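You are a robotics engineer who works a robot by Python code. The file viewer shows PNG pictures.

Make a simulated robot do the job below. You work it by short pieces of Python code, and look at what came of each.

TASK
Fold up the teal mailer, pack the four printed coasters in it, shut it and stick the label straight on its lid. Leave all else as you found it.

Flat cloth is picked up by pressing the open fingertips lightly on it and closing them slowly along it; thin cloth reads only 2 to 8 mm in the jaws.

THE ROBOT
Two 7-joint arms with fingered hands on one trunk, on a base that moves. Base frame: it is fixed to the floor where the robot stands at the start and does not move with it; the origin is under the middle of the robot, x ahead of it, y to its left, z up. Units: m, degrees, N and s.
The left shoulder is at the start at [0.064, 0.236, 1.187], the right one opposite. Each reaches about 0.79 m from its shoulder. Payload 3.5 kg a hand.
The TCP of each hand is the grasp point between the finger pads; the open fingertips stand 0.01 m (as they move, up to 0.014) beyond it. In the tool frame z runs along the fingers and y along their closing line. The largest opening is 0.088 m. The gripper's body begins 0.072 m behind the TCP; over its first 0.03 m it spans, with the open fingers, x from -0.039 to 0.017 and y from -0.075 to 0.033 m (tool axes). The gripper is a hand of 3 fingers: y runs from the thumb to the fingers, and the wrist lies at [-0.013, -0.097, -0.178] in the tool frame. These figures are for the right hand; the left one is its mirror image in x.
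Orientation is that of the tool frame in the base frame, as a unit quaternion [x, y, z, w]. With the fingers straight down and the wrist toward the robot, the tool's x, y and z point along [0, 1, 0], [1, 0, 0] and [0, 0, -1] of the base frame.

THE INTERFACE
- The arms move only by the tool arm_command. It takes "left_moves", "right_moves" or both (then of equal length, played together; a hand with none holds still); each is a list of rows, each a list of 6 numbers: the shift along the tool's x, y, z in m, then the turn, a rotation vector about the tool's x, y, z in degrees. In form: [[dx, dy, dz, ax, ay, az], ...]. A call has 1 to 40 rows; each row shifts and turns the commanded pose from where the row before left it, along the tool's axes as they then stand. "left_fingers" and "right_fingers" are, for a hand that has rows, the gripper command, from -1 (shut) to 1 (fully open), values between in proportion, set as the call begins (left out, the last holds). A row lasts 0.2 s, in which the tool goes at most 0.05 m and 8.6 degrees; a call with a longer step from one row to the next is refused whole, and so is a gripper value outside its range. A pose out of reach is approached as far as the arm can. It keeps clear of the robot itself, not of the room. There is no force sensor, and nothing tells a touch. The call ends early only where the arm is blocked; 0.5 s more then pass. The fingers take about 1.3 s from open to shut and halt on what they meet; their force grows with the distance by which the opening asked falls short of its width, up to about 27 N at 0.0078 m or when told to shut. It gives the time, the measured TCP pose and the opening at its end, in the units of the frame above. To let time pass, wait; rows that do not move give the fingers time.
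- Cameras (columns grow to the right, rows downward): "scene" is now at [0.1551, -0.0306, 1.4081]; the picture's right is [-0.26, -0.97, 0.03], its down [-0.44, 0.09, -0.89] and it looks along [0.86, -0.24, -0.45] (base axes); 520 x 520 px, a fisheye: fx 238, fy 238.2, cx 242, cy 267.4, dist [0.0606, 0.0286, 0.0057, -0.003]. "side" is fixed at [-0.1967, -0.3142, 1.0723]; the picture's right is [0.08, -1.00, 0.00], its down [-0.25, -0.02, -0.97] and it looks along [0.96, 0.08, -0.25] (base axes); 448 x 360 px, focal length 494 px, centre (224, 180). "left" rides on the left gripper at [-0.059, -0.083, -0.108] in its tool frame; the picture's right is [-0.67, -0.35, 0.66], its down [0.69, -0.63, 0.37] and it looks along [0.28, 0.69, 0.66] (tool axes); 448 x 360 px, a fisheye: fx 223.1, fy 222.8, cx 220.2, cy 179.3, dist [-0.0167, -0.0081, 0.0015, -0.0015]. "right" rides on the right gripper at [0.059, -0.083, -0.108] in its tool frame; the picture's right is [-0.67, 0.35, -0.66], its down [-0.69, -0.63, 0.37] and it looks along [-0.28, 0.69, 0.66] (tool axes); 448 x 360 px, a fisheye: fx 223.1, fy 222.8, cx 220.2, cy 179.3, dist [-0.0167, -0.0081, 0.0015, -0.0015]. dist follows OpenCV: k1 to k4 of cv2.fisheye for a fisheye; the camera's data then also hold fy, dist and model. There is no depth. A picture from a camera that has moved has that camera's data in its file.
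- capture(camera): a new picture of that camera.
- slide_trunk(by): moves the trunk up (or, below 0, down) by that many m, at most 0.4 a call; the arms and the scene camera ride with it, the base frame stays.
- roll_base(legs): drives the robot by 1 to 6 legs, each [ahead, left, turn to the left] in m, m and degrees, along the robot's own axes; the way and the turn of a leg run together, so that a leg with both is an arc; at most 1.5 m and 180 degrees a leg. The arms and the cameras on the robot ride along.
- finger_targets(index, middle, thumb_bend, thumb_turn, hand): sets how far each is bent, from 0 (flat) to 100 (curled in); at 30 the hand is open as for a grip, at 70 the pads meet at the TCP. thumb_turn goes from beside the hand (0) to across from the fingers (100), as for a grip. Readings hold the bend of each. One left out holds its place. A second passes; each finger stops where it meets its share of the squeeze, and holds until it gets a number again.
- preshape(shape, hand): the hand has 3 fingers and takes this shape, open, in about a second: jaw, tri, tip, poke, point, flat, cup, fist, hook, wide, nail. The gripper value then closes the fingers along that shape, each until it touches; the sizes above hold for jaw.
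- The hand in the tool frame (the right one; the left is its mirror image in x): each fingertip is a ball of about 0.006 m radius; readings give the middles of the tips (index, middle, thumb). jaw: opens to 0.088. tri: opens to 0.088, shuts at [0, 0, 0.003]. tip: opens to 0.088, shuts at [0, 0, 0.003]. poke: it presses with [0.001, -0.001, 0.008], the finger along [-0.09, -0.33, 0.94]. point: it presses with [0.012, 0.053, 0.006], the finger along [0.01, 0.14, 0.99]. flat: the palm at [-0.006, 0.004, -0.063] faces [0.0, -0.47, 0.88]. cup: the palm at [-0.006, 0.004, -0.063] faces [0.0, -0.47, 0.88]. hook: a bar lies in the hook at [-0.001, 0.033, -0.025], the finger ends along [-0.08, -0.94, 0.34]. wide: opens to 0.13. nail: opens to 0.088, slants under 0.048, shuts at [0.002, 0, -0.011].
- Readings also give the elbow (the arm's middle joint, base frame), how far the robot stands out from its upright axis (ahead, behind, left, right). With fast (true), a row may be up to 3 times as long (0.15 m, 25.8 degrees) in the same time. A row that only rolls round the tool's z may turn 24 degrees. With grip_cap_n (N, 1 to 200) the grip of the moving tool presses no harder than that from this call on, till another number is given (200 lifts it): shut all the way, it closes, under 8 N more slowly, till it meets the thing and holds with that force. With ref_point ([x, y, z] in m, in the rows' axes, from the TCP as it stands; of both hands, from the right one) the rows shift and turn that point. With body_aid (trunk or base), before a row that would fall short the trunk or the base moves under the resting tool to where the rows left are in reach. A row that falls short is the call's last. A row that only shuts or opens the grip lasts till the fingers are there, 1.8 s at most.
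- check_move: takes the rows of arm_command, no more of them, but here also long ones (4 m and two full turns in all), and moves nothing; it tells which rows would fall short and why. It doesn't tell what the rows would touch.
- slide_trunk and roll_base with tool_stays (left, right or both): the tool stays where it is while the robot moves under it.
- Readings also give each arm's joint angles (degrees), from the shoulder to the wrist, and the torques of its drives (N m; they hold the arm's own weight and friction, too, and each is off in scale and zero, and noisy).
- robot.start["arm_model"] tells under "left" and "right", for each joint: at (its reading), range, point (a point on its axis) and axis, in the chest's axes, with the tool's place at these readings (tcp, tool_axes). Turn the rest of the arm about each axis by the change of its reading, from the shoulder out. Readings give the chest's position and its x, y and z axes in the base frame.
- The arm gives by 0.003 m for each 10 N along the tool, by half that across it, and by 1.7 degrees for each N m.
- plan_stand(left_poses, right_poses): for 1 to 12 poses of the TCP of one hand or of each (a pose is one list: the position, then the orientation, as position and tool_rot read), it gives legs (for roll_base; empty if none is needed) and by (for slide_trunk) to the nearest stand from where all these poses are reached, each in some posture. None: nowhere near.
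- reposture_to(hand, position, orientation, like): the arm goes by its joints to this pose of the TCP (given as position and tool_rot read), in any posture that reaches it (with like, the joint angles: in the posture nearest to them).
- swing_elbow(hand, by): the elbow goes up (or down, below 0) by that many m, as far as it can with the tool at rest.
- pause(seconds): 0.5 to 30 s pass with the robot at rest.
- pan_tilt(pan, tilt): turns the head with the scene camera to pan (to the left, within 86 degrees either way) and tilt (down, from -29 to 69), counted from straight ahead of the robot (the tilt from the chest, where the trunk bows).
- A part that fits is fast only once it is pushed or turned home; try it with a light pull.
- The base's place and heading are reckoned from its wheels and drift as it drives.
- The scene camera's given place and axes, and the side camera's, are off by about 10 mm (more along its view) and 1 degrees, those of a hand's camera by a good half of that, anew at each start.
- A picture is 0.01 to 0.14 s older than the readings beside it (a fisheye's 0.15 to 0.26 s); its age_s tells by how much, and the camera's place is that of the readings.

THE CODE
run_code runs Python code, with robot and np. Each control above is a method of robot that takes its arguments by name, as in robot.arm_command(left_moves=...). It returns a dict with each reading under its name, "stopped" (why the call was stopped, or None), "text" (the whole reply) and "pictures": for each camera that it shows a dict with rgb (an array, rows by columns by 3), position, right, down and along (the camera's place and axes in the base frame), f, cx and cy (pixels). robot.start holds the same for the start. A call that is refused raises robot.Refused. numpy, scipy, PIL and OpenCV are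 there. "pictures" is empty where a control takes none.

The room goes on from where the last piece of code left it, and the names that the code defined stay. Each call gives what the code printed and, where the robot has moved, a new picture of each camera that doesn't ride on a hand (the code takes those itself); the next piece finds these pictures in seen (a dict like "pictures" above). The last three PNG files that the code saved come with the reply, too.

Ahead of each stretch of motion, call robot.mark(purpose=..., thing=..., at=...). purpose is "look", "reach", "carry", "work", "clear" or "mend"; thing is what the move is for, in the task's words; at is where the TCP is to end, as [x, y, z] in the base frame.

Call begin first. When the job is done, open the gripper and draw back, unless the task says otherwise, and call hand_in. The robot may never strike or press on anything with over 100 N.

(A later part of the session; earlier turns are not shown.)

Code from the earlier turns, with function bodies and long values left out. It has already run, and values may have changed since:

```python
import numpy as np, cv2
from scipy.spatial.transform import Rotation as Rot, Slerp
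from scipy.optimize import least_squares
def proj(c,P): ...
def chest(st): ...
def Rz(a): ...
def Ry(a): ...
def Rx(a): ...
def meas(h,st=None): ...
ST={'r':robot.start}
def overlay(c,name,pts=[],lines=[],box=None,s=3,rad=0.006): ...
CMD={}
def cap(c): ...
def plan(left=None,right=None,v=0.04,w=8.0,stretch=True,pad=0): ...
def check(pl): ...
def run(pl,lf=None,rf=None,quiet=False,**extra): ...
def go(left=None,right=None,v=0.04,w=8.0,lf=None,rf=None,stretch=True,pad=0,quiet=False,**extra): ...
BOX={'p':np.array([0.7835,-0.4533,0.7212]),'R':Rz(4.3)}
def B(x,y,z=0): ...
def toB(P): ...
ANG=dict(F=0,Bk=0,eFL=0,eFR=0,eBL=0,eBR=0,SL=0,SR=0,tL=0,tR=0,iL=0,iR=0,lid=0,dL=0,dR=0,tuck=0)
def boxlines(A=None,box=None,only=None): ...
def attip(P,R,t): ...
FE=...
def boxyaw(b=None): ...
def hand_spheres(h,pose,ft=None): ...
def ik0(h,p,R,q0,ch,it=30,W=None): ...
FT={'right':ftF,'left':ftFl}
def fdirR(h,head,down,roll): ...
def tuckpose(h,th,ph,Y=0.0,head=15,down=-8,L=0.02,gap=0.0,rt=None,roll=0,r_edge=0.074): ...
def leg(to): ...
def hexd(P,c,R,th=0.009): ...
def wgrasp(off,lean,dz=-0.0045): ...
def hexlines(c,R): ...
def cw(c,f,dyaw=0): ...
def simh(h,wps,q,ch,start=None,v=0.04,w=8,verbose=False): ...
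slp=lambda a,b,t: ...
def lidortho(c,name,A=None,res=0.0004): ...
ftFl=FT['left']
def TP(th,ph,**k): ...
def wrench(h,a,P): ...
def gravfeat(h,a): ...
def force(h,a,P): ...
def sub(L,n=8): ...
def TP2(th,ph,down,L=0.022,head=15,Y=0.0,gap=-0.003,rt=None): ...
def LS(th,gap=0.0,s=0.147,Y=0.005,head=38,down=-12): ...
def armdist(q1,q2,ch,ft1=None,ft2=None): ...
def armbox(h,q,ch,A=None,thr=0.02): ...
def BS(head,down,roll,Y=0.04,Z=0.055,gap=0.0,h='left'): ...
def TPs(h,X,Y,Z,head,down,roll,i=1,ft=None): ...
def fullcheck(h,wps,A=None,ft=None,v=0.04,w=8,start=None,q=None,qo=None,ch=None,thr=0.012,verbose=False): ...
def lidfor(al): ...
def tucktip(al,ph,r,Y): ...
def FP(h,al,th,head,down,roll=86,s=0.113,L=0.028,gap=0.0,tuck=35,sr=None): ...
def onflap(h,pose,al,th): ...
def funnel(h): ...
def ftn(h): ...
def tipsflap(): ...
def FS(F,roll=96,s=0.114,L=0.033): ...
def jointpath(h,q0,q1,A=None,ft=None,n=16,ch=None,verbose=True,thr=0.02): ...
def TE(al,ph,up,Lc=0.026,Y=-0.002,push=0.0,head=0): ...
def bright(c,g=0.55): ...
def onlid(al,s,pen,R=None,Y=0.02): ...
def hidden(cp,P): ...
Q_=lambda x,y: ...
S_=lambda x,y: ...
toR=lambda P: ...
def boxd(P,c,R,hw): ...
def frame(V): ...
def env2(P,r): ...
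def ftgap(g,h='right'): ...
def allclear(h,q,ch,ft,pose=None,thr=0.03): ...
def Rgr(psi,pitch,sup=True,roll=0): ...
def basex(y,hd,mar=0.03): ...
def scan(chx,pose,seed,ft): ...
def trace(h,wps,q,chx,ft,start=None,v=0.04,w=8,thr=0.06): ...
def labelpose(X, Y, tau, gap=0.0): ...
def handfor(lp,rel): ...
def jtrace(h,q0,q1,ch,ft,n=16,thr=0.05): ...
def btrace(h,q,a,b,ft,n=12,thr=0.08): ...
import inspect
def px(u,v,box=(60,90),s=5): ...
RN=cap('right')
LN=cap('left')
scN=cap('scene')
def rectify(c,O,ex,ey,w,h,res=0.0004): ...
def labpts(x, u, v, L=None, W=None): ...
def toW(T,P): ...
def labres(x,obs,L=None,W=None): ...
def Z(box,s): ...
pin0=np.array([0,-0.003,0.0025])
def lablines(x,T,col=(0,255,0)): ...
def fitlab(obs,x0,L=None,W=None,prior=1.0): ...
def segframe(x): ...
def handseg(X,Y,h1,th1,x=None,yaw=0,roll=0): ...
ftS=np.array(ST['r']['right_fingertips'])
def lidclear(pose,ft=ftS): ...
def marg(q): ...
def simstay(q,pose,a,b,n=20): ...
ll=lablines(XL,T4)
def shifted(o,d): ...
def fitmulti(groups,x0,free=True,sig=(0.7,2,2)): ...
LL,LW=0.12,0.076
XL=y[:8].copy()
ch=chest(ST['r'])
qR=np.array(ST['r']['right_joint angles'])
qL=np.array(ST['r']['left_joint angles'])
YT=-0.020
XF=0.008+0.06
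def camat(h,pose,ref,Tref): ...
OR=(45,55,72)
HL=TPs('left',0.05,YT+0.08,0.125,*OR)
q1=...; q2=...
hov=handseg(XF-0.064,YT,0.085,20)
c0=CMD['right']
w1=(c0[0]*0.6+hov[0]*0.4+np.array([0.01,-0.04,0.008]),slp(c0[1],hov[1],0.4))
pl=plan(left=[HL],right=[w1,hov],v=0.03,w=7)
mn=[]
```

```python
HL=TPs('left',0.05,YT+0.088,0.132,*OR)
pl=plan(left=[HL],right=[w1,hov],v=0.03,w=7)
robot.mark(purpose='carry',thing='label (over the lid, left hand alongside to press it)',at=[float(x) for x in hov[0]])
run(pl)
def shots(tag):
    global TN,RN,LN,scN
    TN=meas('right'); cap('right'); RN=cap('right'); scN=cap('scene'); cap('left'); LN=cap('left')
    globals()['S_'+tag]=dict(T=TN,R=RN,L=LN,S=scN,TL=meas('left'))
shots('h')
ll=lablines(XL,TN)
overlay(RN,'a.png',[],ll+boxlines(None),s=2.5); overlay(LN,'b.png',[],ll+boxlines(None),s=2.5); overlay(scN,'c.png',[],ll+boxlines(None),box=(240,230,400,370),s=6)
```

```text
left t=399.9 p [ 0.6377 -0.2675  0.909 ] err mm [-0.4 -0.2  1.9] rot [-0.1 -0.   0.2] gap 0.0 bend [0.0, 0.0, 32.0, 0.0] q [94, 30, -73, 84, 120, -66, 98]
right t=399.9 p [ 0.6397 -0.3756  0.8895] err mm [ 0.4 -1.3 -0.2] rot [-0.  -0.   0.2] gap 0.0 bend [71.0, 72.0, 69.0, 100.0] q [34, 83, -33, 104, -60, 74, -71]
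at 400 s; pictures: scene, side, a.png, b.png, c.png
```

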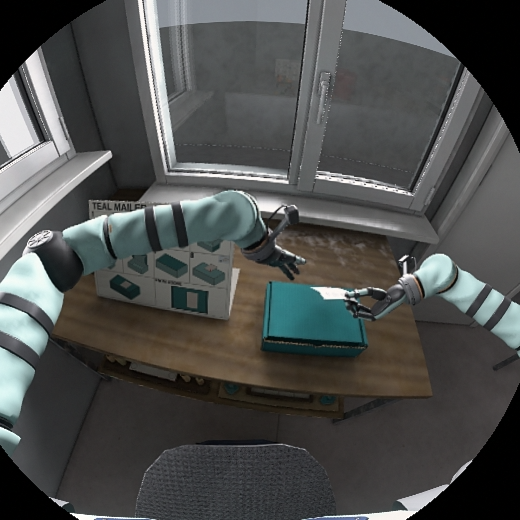

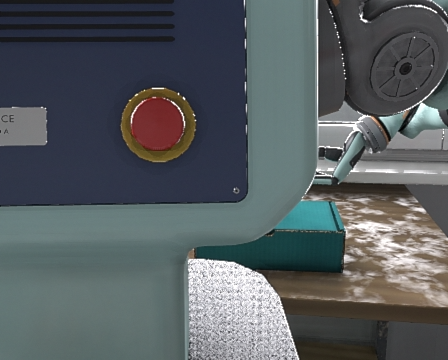

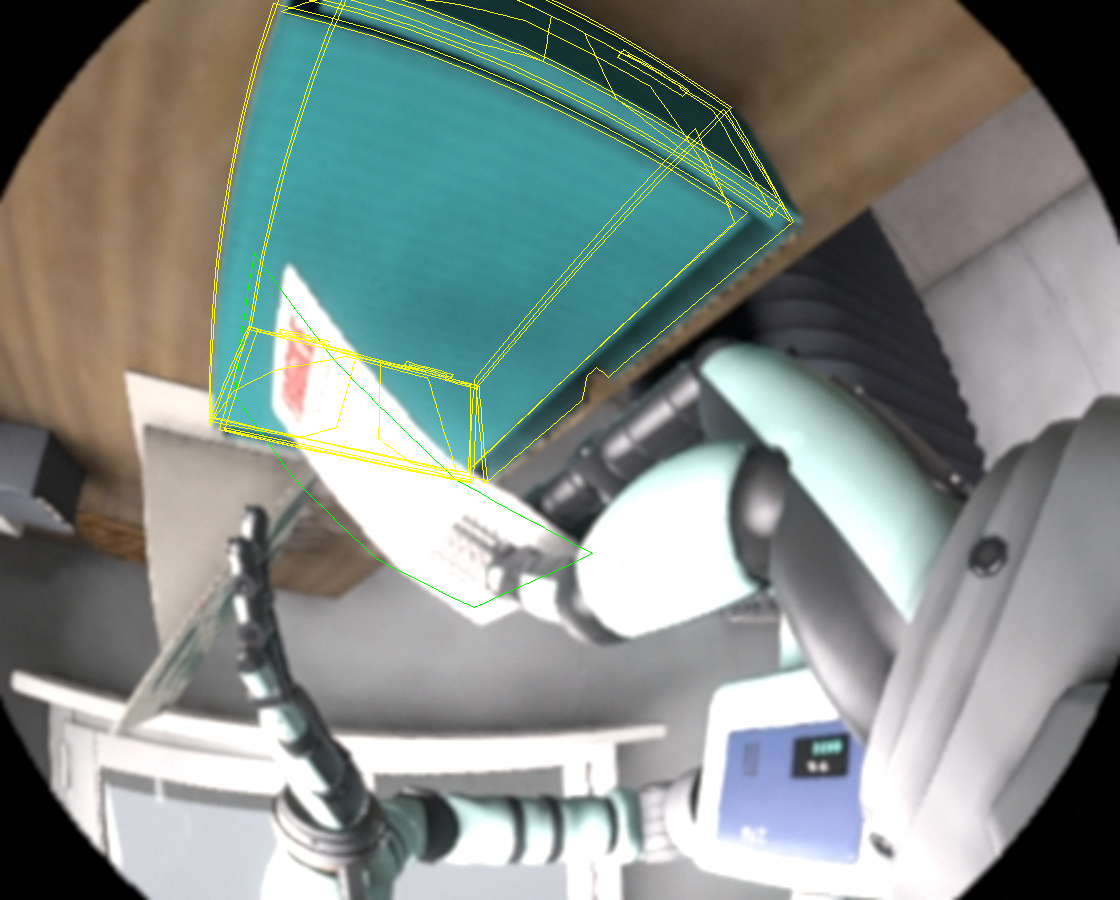

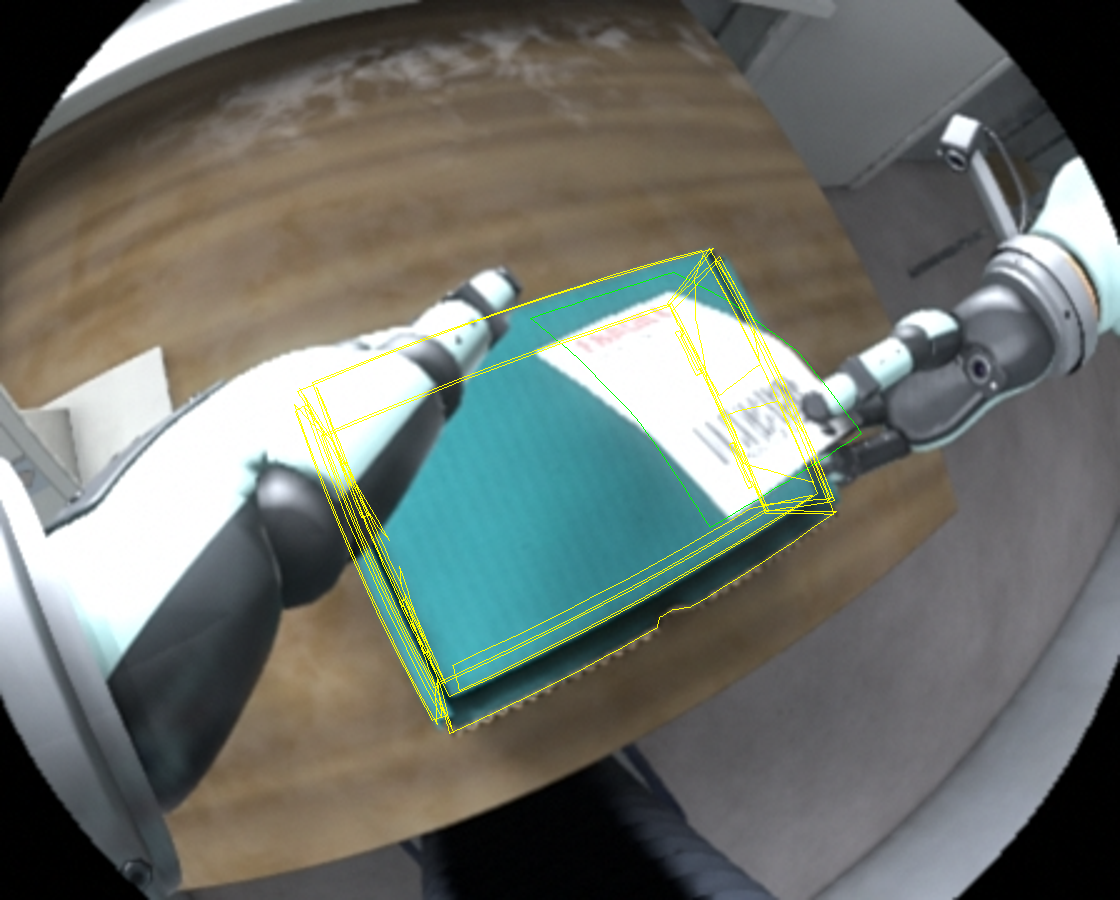

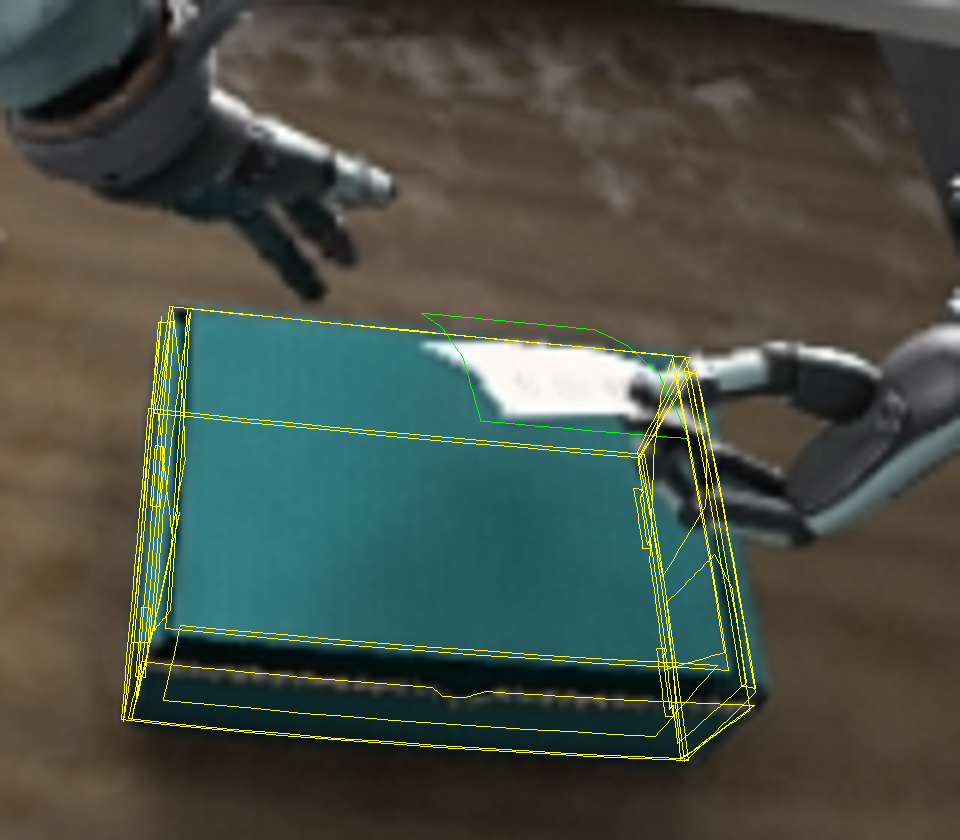

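```python
overlay(RN,'a.png',[],[],box=(70,0,330,260),s=4.5); overlay(LN,'b.png',[],[],box=(130,85,360,305),s=5); overlay(scN,'c.png',[],[],box=(255,270,375,360),s=9)
print(FE); print(ANG)
```

```text
{'sRn': ('base', -0.0425, -0.117), 'sRf': ('base', 0.0425, -0.117), 'sLn': ('base', -0.0425, 0.117), 'sLf': ('base', 0.0425, 0.117), 'bRn': ('base', -0.081, -0.121), 'bRf': ('base', 0.081, -0.121), 'bLn': ('base', -0.081, 0.121), 'bLf': ('base', 0.081, 0.121), 'notch': ('F', -0.1425, 0), 'FR': ('F', -0.1528, -0.1205), 'FL': ('F', -0.1528, 0.1205), 'eLn': ('eFL', -0.135, 0.1937), 'eRn': ('eFR', -0.135, -0.1937), 'eLf': ('eBL', 0.135, 0.1937), 'eRf': ('eBR', 0.135, -0.1937), 'iRn': ('iR', -0.073, -0.273), 'iRf': ('iR', 0.073, -0.273), 'iLn': ('iL', -0.073, 0.273), 'iLf': ('iL', 0.073, 0.273), 'tuL': ('tuck', 0.368, 0.107), 'tuR': ('tuck', 0.368, -0.107), 'liL': ('lid', 0.309, 0.11), 'liR': ('lid', 0.309, -0.11), 'hL': ('Bk', 0.1528, 0.1205), 'hR': ('Bk', 0.1528, -0.1205), 'dR1': ('dR', 0.28, -0.175), 'dL1': ('dL', 0.28, 0.175), 'dR0': ('dR', 0.214, -0.177), 'dL0': ('dL', 0.214, 0.177), 'eRfb': ('eBR', 0.082, -0.1937), 'eLfb': ('eBL', 0.082, 0.1937), 'eRnb': ('eFR', -0.082, -0.1937), 'eLnb': ('eFL', -0.082, 0.1937), 'tcL': ('tuck', 0.371, 0.102), 'tcR': ('tuck', 0.371, -0.102), 'dLr': ('dL', 0.302, 0.1125), 'dRr': ('dR', 0.302, -0.1125)}
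{'F': np.float64(84.37378444083595), 'Bk': np.float64(84.64772428788253), 'eFL': np.float64(97.48198274496686), 'eFR': 90, 'eBL': np.float64(98.10676908416556), 'eBR': 90, 'SL': np.float64(88.66727303283514), 'SR': 90, 'tL': 75, 'tR': 75, 'iL': 105, 'iR': 105, 'lid': np.float64(95.26083591990749), 'dL': 88, 'dR': 88, 'tuck': 88}
at 400 s; pictures: a.png, b.png, c.png
```

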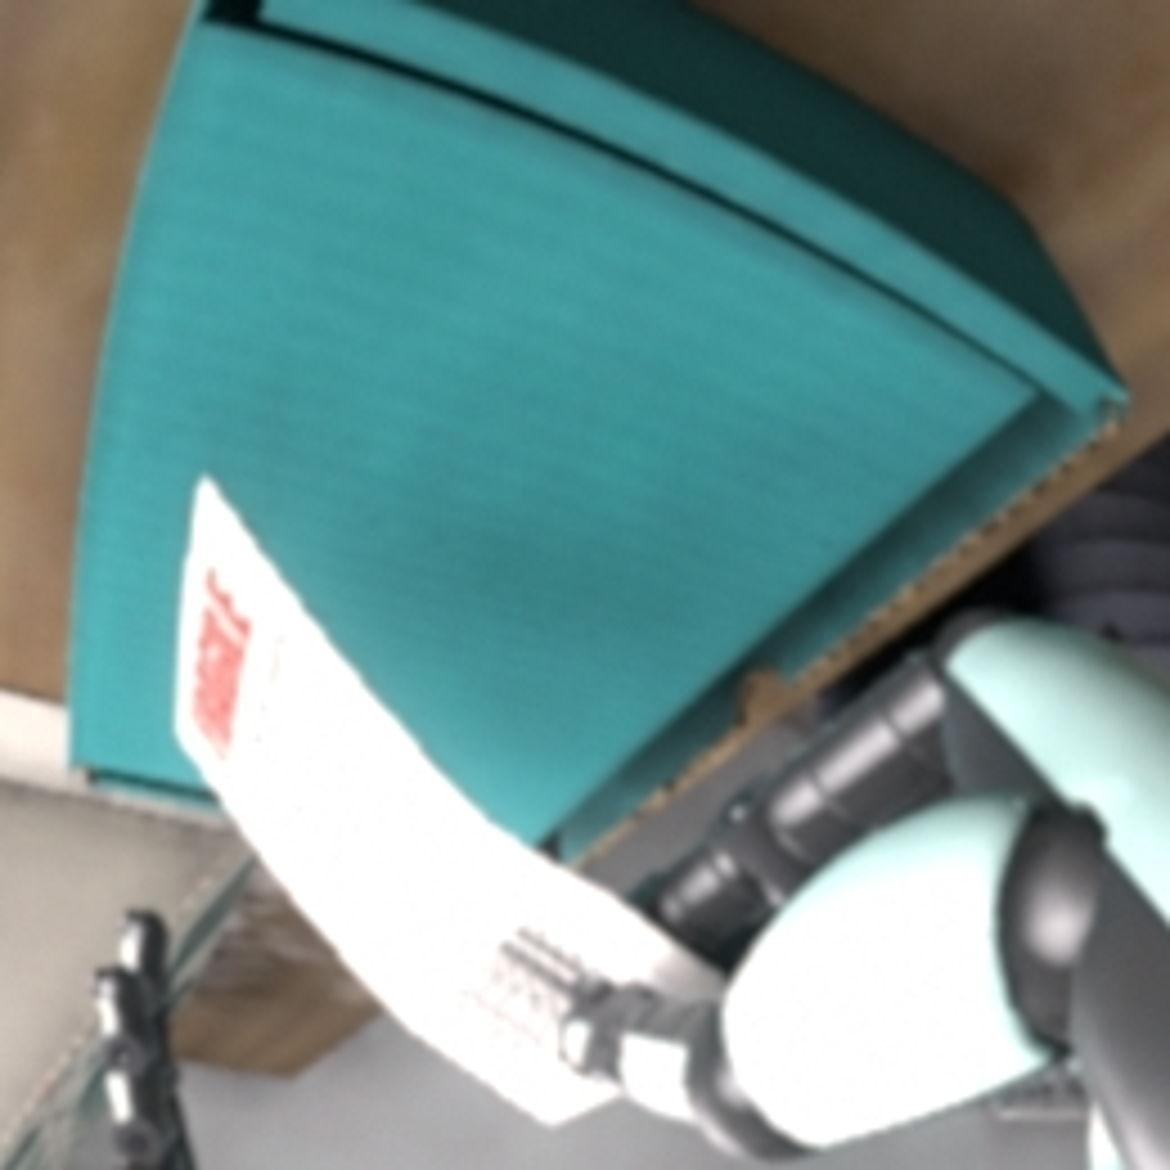

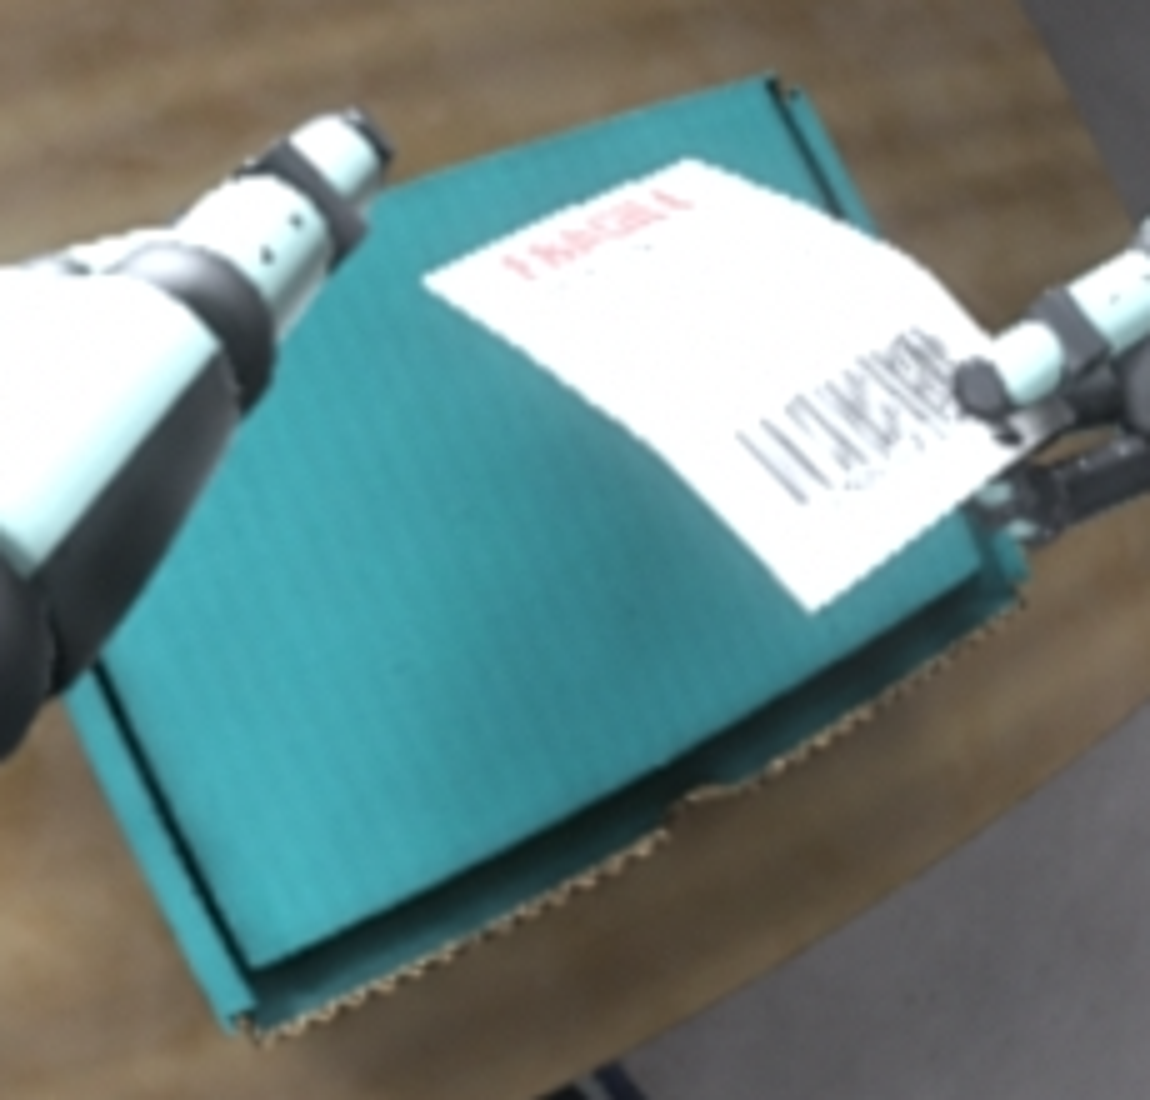

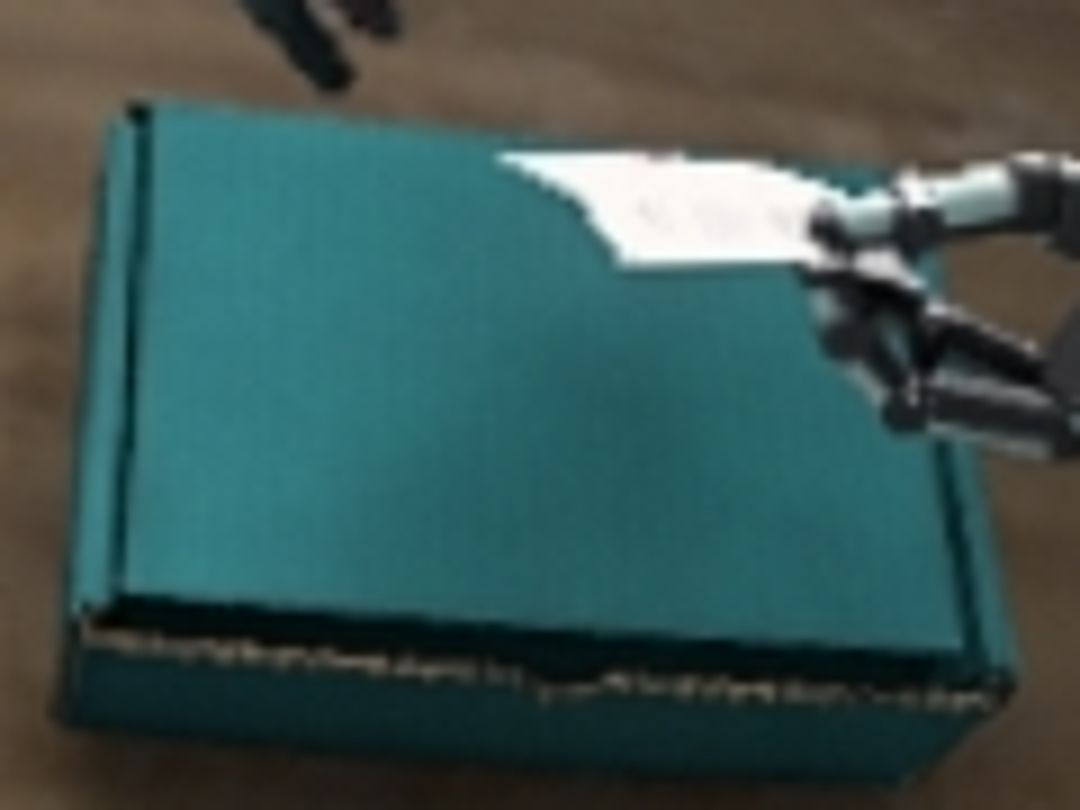

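```python
def camadj(c,d):
    c2=dict(c); A=np.stack([c['right'],c['down'],c['along']],1); Rr=Rot.from_rotvec(A@np.radians(d[3:6])).as_matrix()
    c2['position']=np.array(c['position'])+A@d[:3]*1e-3
    for k in('right','down','along'): c2[k]=Rr@np.array(c[k])
    return c2
def edgeres(e,uvs):
    a=e[:-1]; d=e[1:]-a; r=[]
    for p in uvs:
        t=np.clip(((p-a)*d).sum(1)/(d*d).sum(1),0,1); i=np.linalg.norm(a+t[:,None]*d-p,axis=1).argmin(); n=np.array([-d[i,1],d[i,0]]); r.append((p-a[i])@n/np.linalg.norm(n))
    return r
def quadres(c,fn,obs):
    r=[]; s=np.linspace(0,1,37)
    for kind,uvs in obs:
        if isinstance(kind,tuple): r+=list(proj(c,fn(np.array([kind[0]*1.]),np.array([kind[1]*1.])))[0]-uvs[0])
        else:
            u,v={'L':(s,0*s+1),'R':(s,0*s),'N':(0*s,s),'F':(0*s+1,s)}[kind]; r+=edgeres(proj(c,fn(u,v)),uvs)
    return np.array(r)
def lidfn(l):
    Rl=Rz(l[3])@Ry(l[4])@Rx(l[5]); return lambda u,v: l[:3]+np.stack([(u-.5)*l[6],(v-.5)*l[7],0*u],1)@Rl.T
LID=np.r_[B(0.008,0,0.0745),boxyaw(),0,0,0.157,0.226]; DC_={'R':np.zeros(6),'L':np.zeros(6),'S':np.zeros(6)}
SIG={'R':np.r_[[4]*3,[.5]*3],'L':np.r_[[5]*3,[.6]*3],'S':np.r_[[8]*3,[.9]*3]}
def bundle(S,O,x0,hp=(15,4),hs_=15.,flat=False,verbose=True):
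    keys=list(O); T=S['T']
    def un(y): return y[:8],y[8],y[9],y[10:18],{k:y[18+6*i:24+6*i] for i,k in enumerate(keys)}
    def parts(y):
        x,L,W,l,D=un(y); out={}
        for k in keys:
            c=camadj(S[k],D[k]); out[k]=(quadres(c,lambda u,v:toW(T,labpts(x,u,v,L,W)),O[k][0]),quadres(c,lidfn(l),O[k][1]))
        return out
    def f(y):
        x,L,W,l,D=un(y); r=[a for p in parts(y).values() for a in p]
        r+=[D[k]/SIG[k]*0.8 for k in keys]+[(x[6:]-hp)/hs_,[(L-LL)/0.004,(W-LW)/0.004,(l[2]-0.7965)/0.002,l[4]/1.0,l[5]/0.3,(l[6]-0.157)/0.002,(l[7]-0.226)/0.003]]
        if not flat: r+=[[(pin0-x[:3])@segframe(x)[1][:,2]/0.002]]
        return np.concatenate(r)
    y0=np.r_[x0,LL,LW,LID,np.concatenate([DC_[k] for k in keys])]
    s=least_squares(f,y0,x_scale=np.r_[[.001]*3,[1]*5,.001,.001,[.001]*3,1,1,1,.001,.001,[1]*(6*len(keys))],loss='soft_l1'); x,L,W,l,D=un(s.x)
    if verbose:
        print('label',x[:3].round(4),x[3:].round(1),'size',round(L,4),round(W,4),'lid',l.round(4),'cost',round(s.cost,1))
        for k,p in parts(s.x).items(): print(k,D[k].round(1),'\n   lab',p[0].round(1),'\n   lid',p[1].round(1))
    Rl=Rz(l[3]); P=(toW(T,labpts(x,np.array([0,0,1,1,1/3,1/3,2/3,2/3]),np.array([1,0,0,1,0,1,0,1]),L,W))-l[:3])@Rl
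    e=P[3]-P[2]; print('in lid frame FL FR BR BL h1R h1L h2R h2L (mm)\n',(P*1e3).round().astype(int).tolist(),'yaw',round(np.degrees(np.arctan2(-e[0],e[1])),1),'roll',round(np.degrees(np.arcsin(e[2]/W)),1),'slopes',[round(np.degrees(np.arcsin((P[a,2]-P[b,2])/(L/3))),0) for a,b in((1,4),(4,6),(6,2))])
    return x,L,W,l,D
zr=Z((70,0),4.5); zl=Z((130,85),5); zs=Z((255,270),9)
Oh={'R':([((1,0),zr((204,473))),((1,1),zr((174,738))),((0,1),zr((552,1128))),('L',zr((215,800),(270,870),(340,955),(410,1027),(480,1078))),('R',zr((260,548),(330,640),(420,742),(480,810),(560,862),(640,912),(720,968))),('N',zr((610,1100))),('F',zr((183,580)))],
         [((1,0),zr((203,20))),((0,0),zr((1040,392))),((1,1),zr((70,765))),('F',zr((135,200),(95,400),(75,600))),('R',zr((400,68),(600,150),(800,252),(950,340))),('N',zr((900,510),(750,645),(620,765),(548,835))),('L',zr((150,779),(200,790)))]),
    'L':([((1,1),zl((420,281))),((1,0),zl((688,155))),((0,1),zl((811,616))),('L',zl((520,350),(600,410),(660,456),(740,538))),('R',zl((780,192),(850,222),(920,262),(990,330))),('N',zl((900,550),(980,484),(1030,447))),('F',zl((550,215)))],
         [((0,1),zl((252,970))),((0,0),zl((983,565))),((1,0),zl((762,78))),('F',zl((400,185),(550,135),(700,95))),('N',zl((450,868),(650,765),(850,645))),('L',zl((110,670),(180,820))),('R',zl((800,150),(835,205)))]),
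    'S':([((1,1),zs((495,157))),((1,0),zs((760,160))),((0,1),zs((622,267))),('L',zs((580,205))),('N',zs((780,264)))],
         [((1,1),zs((153,103))),((0,1),zs((120,590))),((0,0),zs((965,650))),('F',zs((300,115),(450,130))),('L',zs((140,350))),('N',zs((500,620))),('R',zs((945,520)))])}
res_h=bundle(S_h,Oh,XL)
```

```text
label [-0.0112 -0.005  -0.0212] [-4.7  0.3  2.5 12.4  5.2] size 0.114 0.0781 lid [ 0.6647 -0.3297  0.7953 -1.7814 -1.2238 -0.032   0.1556  0.2259] cost 20.6
R [-0.2  1.6 -0.9  0.2  0.2  0.1] 
   lab [-0.6 -0.8 -0.1  0.7  1.4 -1.   0.2  1.1  0.2 -0.2 -0.9  0.  -0.1 -1.1 -2.   0.9  1.9  1.6 -1.3  0.8] 
   lid [-1.  -0.6 -0.7  0.1 -1.  -0.5  1.3  0.7 -0.4  1.2  0.2 -0.7 -0.8  0.5  0.5  0.4 -0.1  0.3  0.1]
L [ 1.7  0.2 -4.8 -0.4 -0.2  0.2] 
   lab [-1.3 -0.4  0.3  0.5  0.3  0.1 -0.5 -0.3  0.   0.2  0.   0.6  0.2 -2.3 -0.   0.4 -0.2  0.5] 
   lid [-0.2 -1.3  0.1 -0.4 -0.1 -0.2  0.1  0.4 -0.3  0.3 -0.   0.5  0.1  0.2 -0.   1.3]
S [-0.6 -2.1 -3.5 -0.1 -0.2  0.3] 
   lab [-0.7 -0.8 -0.9  0.4  0.2 -0.4 -0.4  0.6] 
   lid [ 0.3 -0.1  0.  -0.3  0.3  0.2  0.2  0.1  0.1  0.2 -0.4]
in lid frame FL FR BR BL h1R h1L h2R h2L (mm)
 [[-41, 11, 108], [-34, -66, 104], [52, -55, 32], [45, 23, 36], [-1, -62, 85], [-8, 15, 89], [27, -59, 60], [20, 19, 64]] yaw 5.1 roll 2.6 slopes [np.float64(30.0), np.float64(42.0), np.float64(47.0)]
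at 400 s; pictures: none, as the robot has not moved
```

```python
XL,LL,LW,LID,D=res_h; DC_.update(D); XL=XL.copy()
def LF(X,Y,Z=0): return LID[:3]+Rz(LID[3])@Ry(LID[4])@np.array([X,Y,Z])
def handlid(X,Y,h1,th1,x=None,yaw=0):
    p,Rl=segframe(XL if x is None else x); R=Rz(LID[3]+yaw)@Ry(th1)@Rl.T
    return LF(X,Y,h1)-R@p,R
BOX['R']=Rz(LID[3]); BOX['p']=np.r_[LID[:2]-(BOX['R']@[0.008,0,0])[:2],BOX['p'][2]]
YT=-0.0185
ch=chest(ST['r']); qR=np.array(ST['r']['right_joint angles'])
A1=handlid(0.004,YT,0.062,30); A2=handlid(-0.005,YT,0.0436,35); A3=handlid(-0.0124,YT,0.03,40); A4=handlid(-0.016,YT,0.018,45)
trace('right',[A1,A2,A3,A4],qR,ch,ftS,start=CMD['right']); print([lidclear(a) for a in (A1,A4)])
off=CMD['right'][0]-TN[0]; print(off)
robot.mark(purpose='carry',thing='label (square to the lid, far edge just above it)',at=[float(x) for x in A1[0]])
go(right=[A1],v=0.008,w=2)
shots('a1'); ll=lablines(XL,TN)
def views(lines=True):
    l=lidfn(LID); cs=l(np.array([0,0,1,1.]),np.array([1,0,0,1.])); ls=(lablines(XL,TN)+[(cs[i],cs[(i+1)%4]) for i in range(4)]) if lines else []
    overlay(camadj(RN,DC_['R']),'a.png',[],ls,box=(70,0,330,260),s=4.5); overlay(camadj(LN,DC_['L']),'b.png',[],ls,box=(130,85,360,305),s=5); overlay(camadj(scN,DC_['S']),'c.png',[],ls,box=(255,270,375,360),s=9)
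views()
```

```text
right rows 3 mg 39 jump 8 err 0 [ 35  77 -41 100 -63  75 -61] elbow [ 0.4  -0.68  1.01] {'mailer:f': (1, 2)}
[{'palm': 44, 'f': 36, 'cam': 112, 'th': 68, 'ring': 103, 'wrist': 128}, {'palm': 9, 'f': 1, 'cam': 60, 'th': 27, 'ring': 67, 'wrist': 93}]
[-0.0004  0.0013  0.0002]
right t=401.2 p [ 0.6442 -0.3703  0.8651] err mm [-1.3 -1.7 -0.3] rot [-0.1  0.  -0. ] gap 0.0 bend [71.0, 72.0, 68.0, 100.0] q [33, 82, -34, 106, -62, 66, -63]
at 401 s; pictures: scene, side, a.png, b.png, c.png
```

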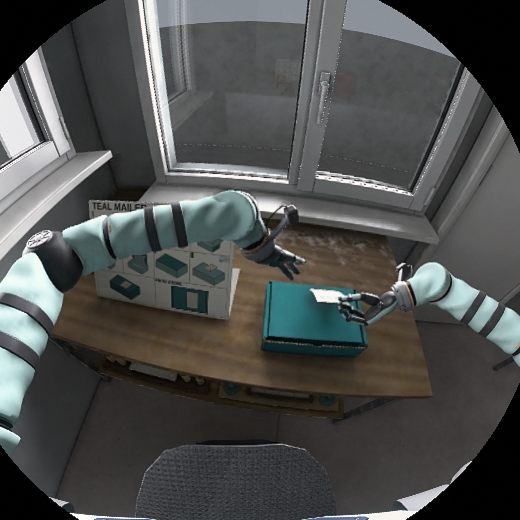

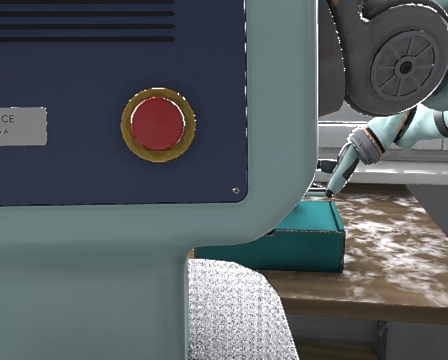

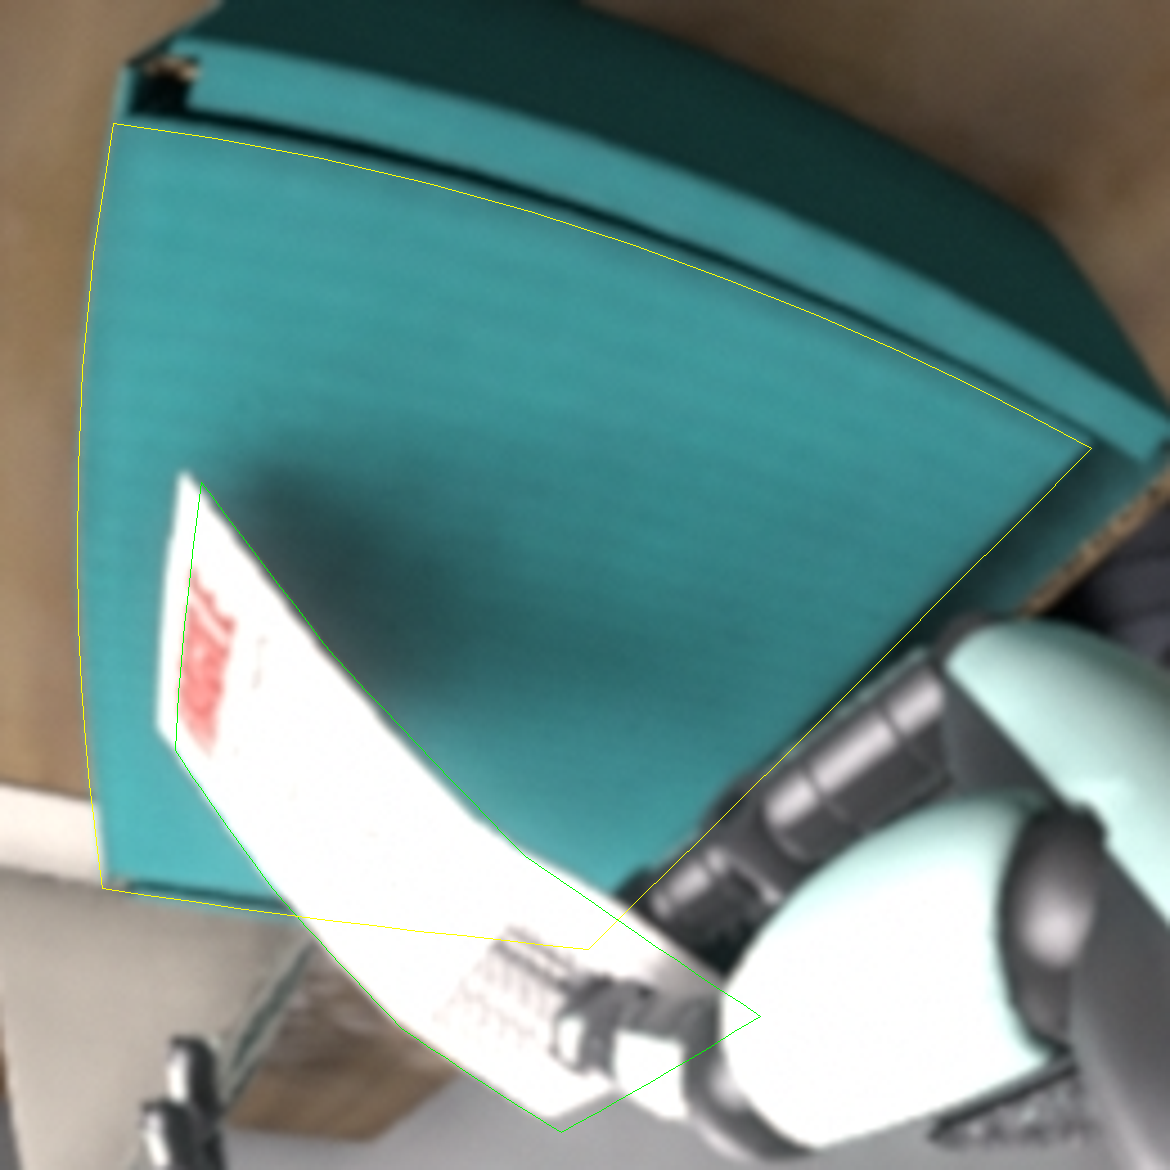

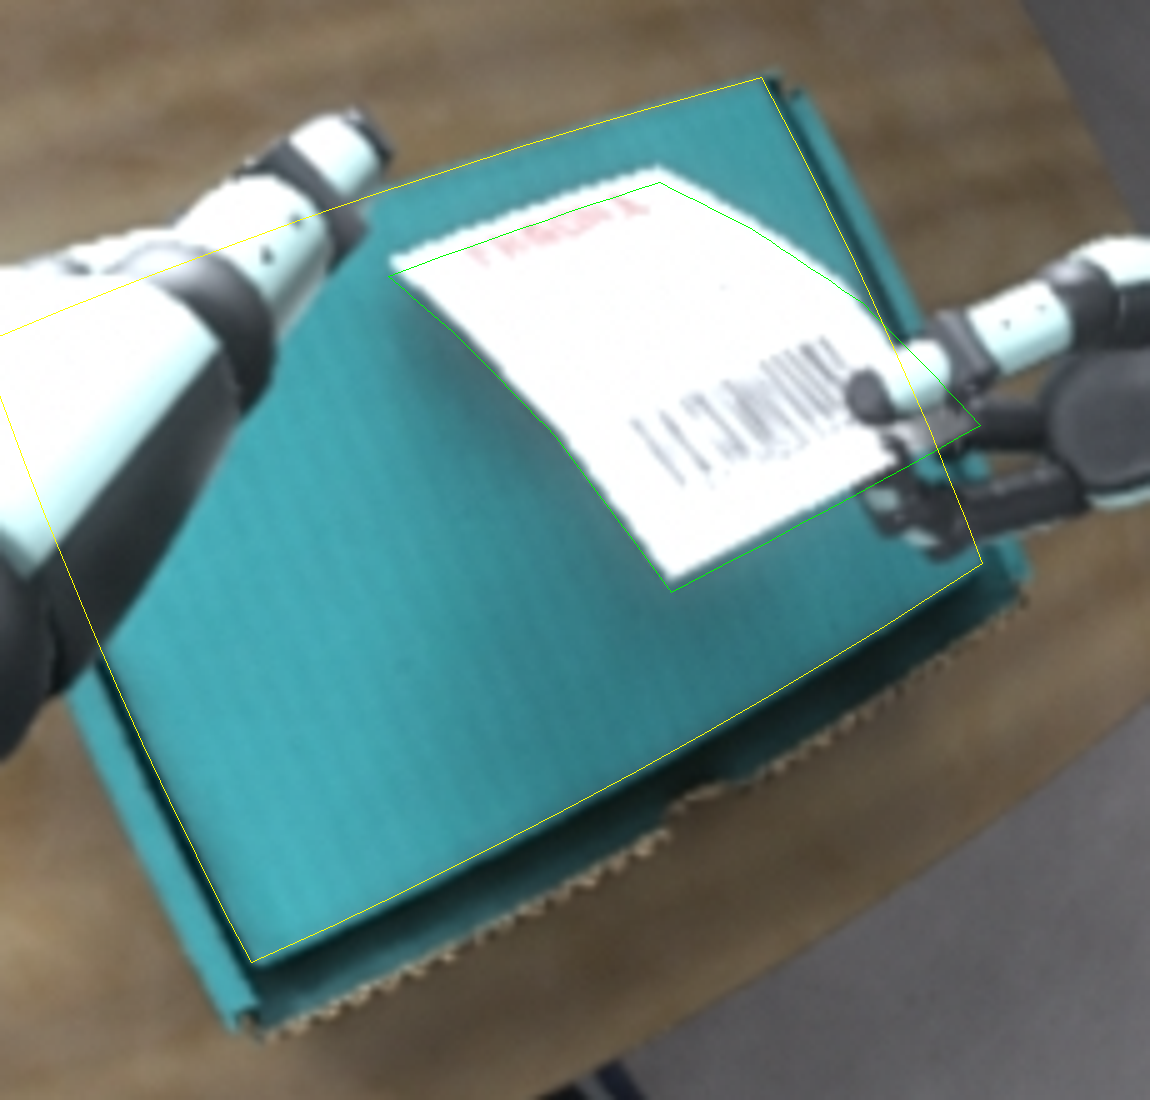

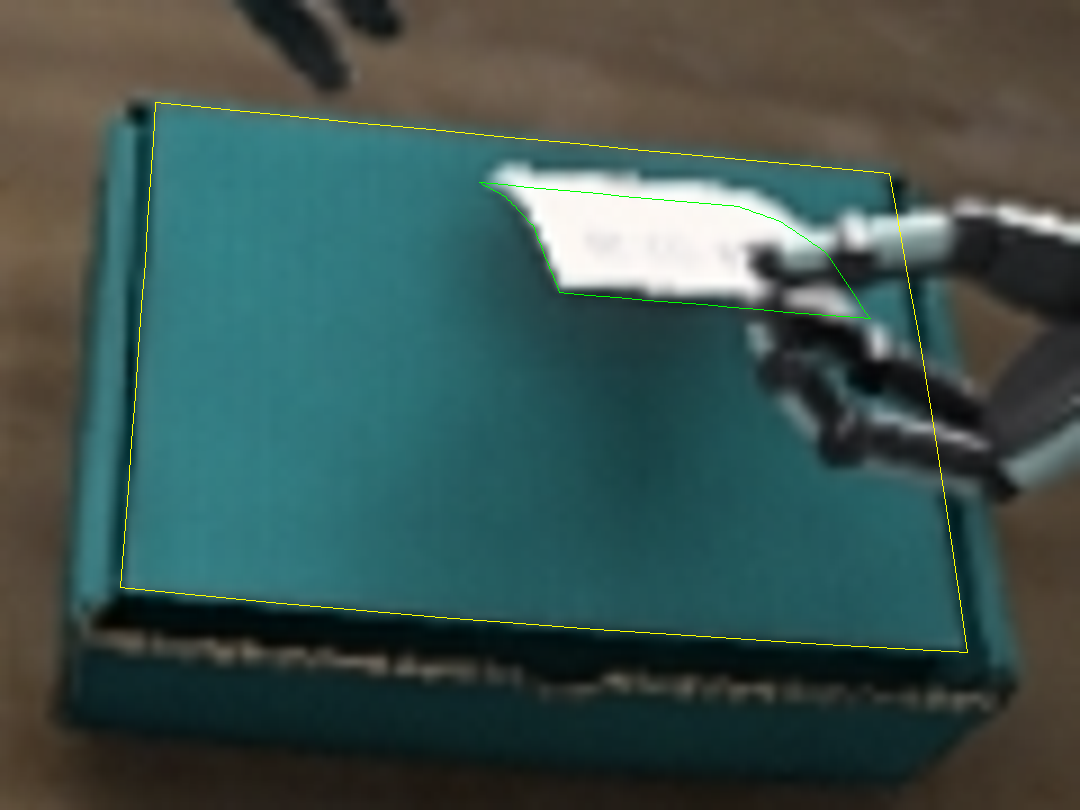

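```python
Oa={'R':([((1,0),zr((183,468))),((1,1),zr((156,723))),((0,1),zr((550,1120))),('L',zr((215,808),(270,878),(340,955),(400,1022),(480,1075))),('R',zr((260,552),(330,645),(420,752),(480,818),(560,868),(640,908),(720,966))),('N',zr((605,1093))),('F',zr((165,590)))],
         [((1,0),zr((113,112))),((0,0),zr((1090,448))),((1,1),zr((100,877))),('F',zr((88,270),(76,500),(83,720))),('R',zr((400,170),(600,232),(800,310),(950,378))),('N',zr((1000,538),(940,598))),('L',zr((180,888),(260,900)))]),
    'L':([((1,1),zl((388,260))),((1,0),zl((660,163))),((0,1),zl((668,581))),('L',zl((450,322),(510,385),(560,438),(620,517))),('R',zl((740,208),(800,250),(860,295),(890,335))),('N',zl((760,530),(860,480))),('F',zl((520,208)))],Oh['L'][1]),
    'S':([((1,1),zs((487,167))),((1,0),zs((735,187))),((0,1),zs((560,290))),((0,0),zs((860,315))),('L',zs((530,225))),('N',zs((700,300)))],Oh['S'][1])}
res_a=bundle(S_a1,Oa,XL)
x=res_a[0]; p,Rl=segframe(x); print('tips in label frame',((np.array([[0.005,0.004,0.003],[-0.009,0.003,0.003],[0,-0.008,0.003]])-x[:3])@Rl*1e3).round())
p,Rl=segframe(XL); print(((np.array([[0.005,0.004,0.003],[-0.009,0.003,0.003],[0,-0.008,0.003]])-XL[:3])@Rl*1e3).round())
```

```text
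label [-0.0091 -0.0047 -0.021 ] [-4.8 -0.9  2.1 13.9  2. ] size 0.115 0.078 lid [ 0.6656 -0.3296  0.7953 -1.8804 -0.5104 -0.0959  0.1562  0.2248] cost 20.1
R [-0.1  2.5 -1.2 -0.   0.2 -0.1] 
   lab [-0.6 -1.2  0.2  2.4  0.3 -0.9  0.4  0.3  0.6 -0.5 -0.6  1.2 -0.3 -1.7 -2.1  0.4  3.   2.1 -1.6  0.2] 
   lid [ 0.1  0.8  0.   0.2 -0.1 -0.2  0.5  0.  -0.   0.2 -0.4 -0.7 -0.5  0.2  0.1  0.3  0.4]
L [ 2.2  0.5 -3.7 -0.3 -0.4  0.1] 
   lab [-0.4 -0.5 -0.4  0.8 -0.5  0.1 -0.5 -0.7 -0.4  0.   1.1  0.5 -0.3 -1.5  0.7  0.3  0.7] 
   lid [-0.3 -1.5  0.5 -0.2 -0.5 -0.4 -0.5  0.  -0.6  0.3  0.1  0.9 -0.2  0.1  0.2  1.4]
S [-0.9 -3.  -2.  -0.2 -0.1  0.5] 
   lab [-0.9  0.4  0.4  0.8 -0.4 -0.1  0.7 -0.  -0.3  0.1] 
   lid [ 0.  -0.1 -0.  -0.4  0.  -0.3  0.1  0.   0.3 -0.1 -0.1]
in lid frame FL FR BR BL h1R h1L h2R h2L (mm)
 [[-30, 18, 79], [-31, -60, 80], [58, -61, 8], [59, 17, 8], [3, -60, 61], [3, 18, 60], [31, -60, 35], [32, 18, 34]] yaw -0.3 roll -0.4 slopes [np.float64(29.0), np.float64(43.0), np.float64(45.0)]
tips in label frame [[19. 21. -7.]
 [ 6. 24. -6.]
 [15. 21.  5.]]
[[22. 20. -7.]
 [ 8. 23. -6.]
 [17. 20.  5.]]
at 401 s; pictures: none, as the robot has not moved
```

```python
XL,LL,LW,LID,D=res_a; DC_.update(D); XL=XL.copy()
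ch=chest(ST['r']); qR=np.array(ST['r']['right_joint angles']); qL=np.array(ST['r']['left_joint angles'])
off=CMD['right'][0]-TN[0]; print(off)
def addoff(P,o): return (P[0]+o,P[1])
As=[addoff(handlid(*a),off*0.7) for a in [(0.003,YT-0.001,0.053,30),(-0.005,YT-0.001,0.0436,36),(-0.012,YT,0.031,43),(-0.0145,YT,0.02,50)]]
Q=trace('right',As,qR,ch,ftS,start=CMD['right']); print([lidclear(a) for a in As[-2:]])
def tipL(X,Y,h,o=None): return attip(LF(X,Y,h+0.006),fdirR('left',*(o or OR)),FT['left'][1])
H2=tipL(0.042,0.04,0.03)
QL=trace('left',[H2,tipL(0.04,YT,0.02),tipL(0.04,YT,0.0)],qL,ch,ftFl,start=CMD['left']); print(armdist(QL[-1],Q[-1],ch,ftFl,ftS))
assert lidclear(As[-1])['f']>=5
robot.mark(purpose='carry',thing='label (lay its far end on the lid)',at=[float(x) for x in As[-1][0]])
go(left=[H2],right=As,v=0.009,w=3.5)
shots('a4'); XLp=XL.copy(); XL[6:]=[-25,-18]; views()
```

```text
[0.0013 0.0017 0.0003]
right rows 3 mg 41 jump 6 err 0 [ 38  76 -43  97 -63  81 -59] elbow [ 0.41 -0.67  1.01] {'mailer:f': (9, 2)}
[{'palm': 23, 'f': 15, 'cam': 72, 'th': 42, 'ring': 79, 'wrist': 104}, {'palm': 16, 'f': 9, 'cam': 57, 'th': 32, 'ring': 70, 'wrist': 94}]
left rows 3 mg 35 jump 7 err 0 [ 93  12 -75  68 114 -62  95] elbow [0.52 0.03 1.04] {'mailer:f': (-2, 2)}
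(40, np.str_('th'), np.str_('th'))
left t=403.1 p [ 0.6341 -0.2935  0.8834] err mm [-1.   1.1 -1.2] rot [ 0.1  0.3 -0.1] gap 0.0 bend [0.0, 0.0, 32.0, 0.0] q [93, 25, -74, 80, 117, -65, 97]
right t=403.1 p [ 0.6314 -0.3674  0.8331] err mm [-0.8 -1.1  1.1] rot [0.2 0.  0.2] gap 0.0 bend [71.0, 72.0, 69.0, 100.0] q [38, 76, -42, 97, -63, 81, -59]
at 403 s; pictures: scene, side, a.png, b.png, c.png
```

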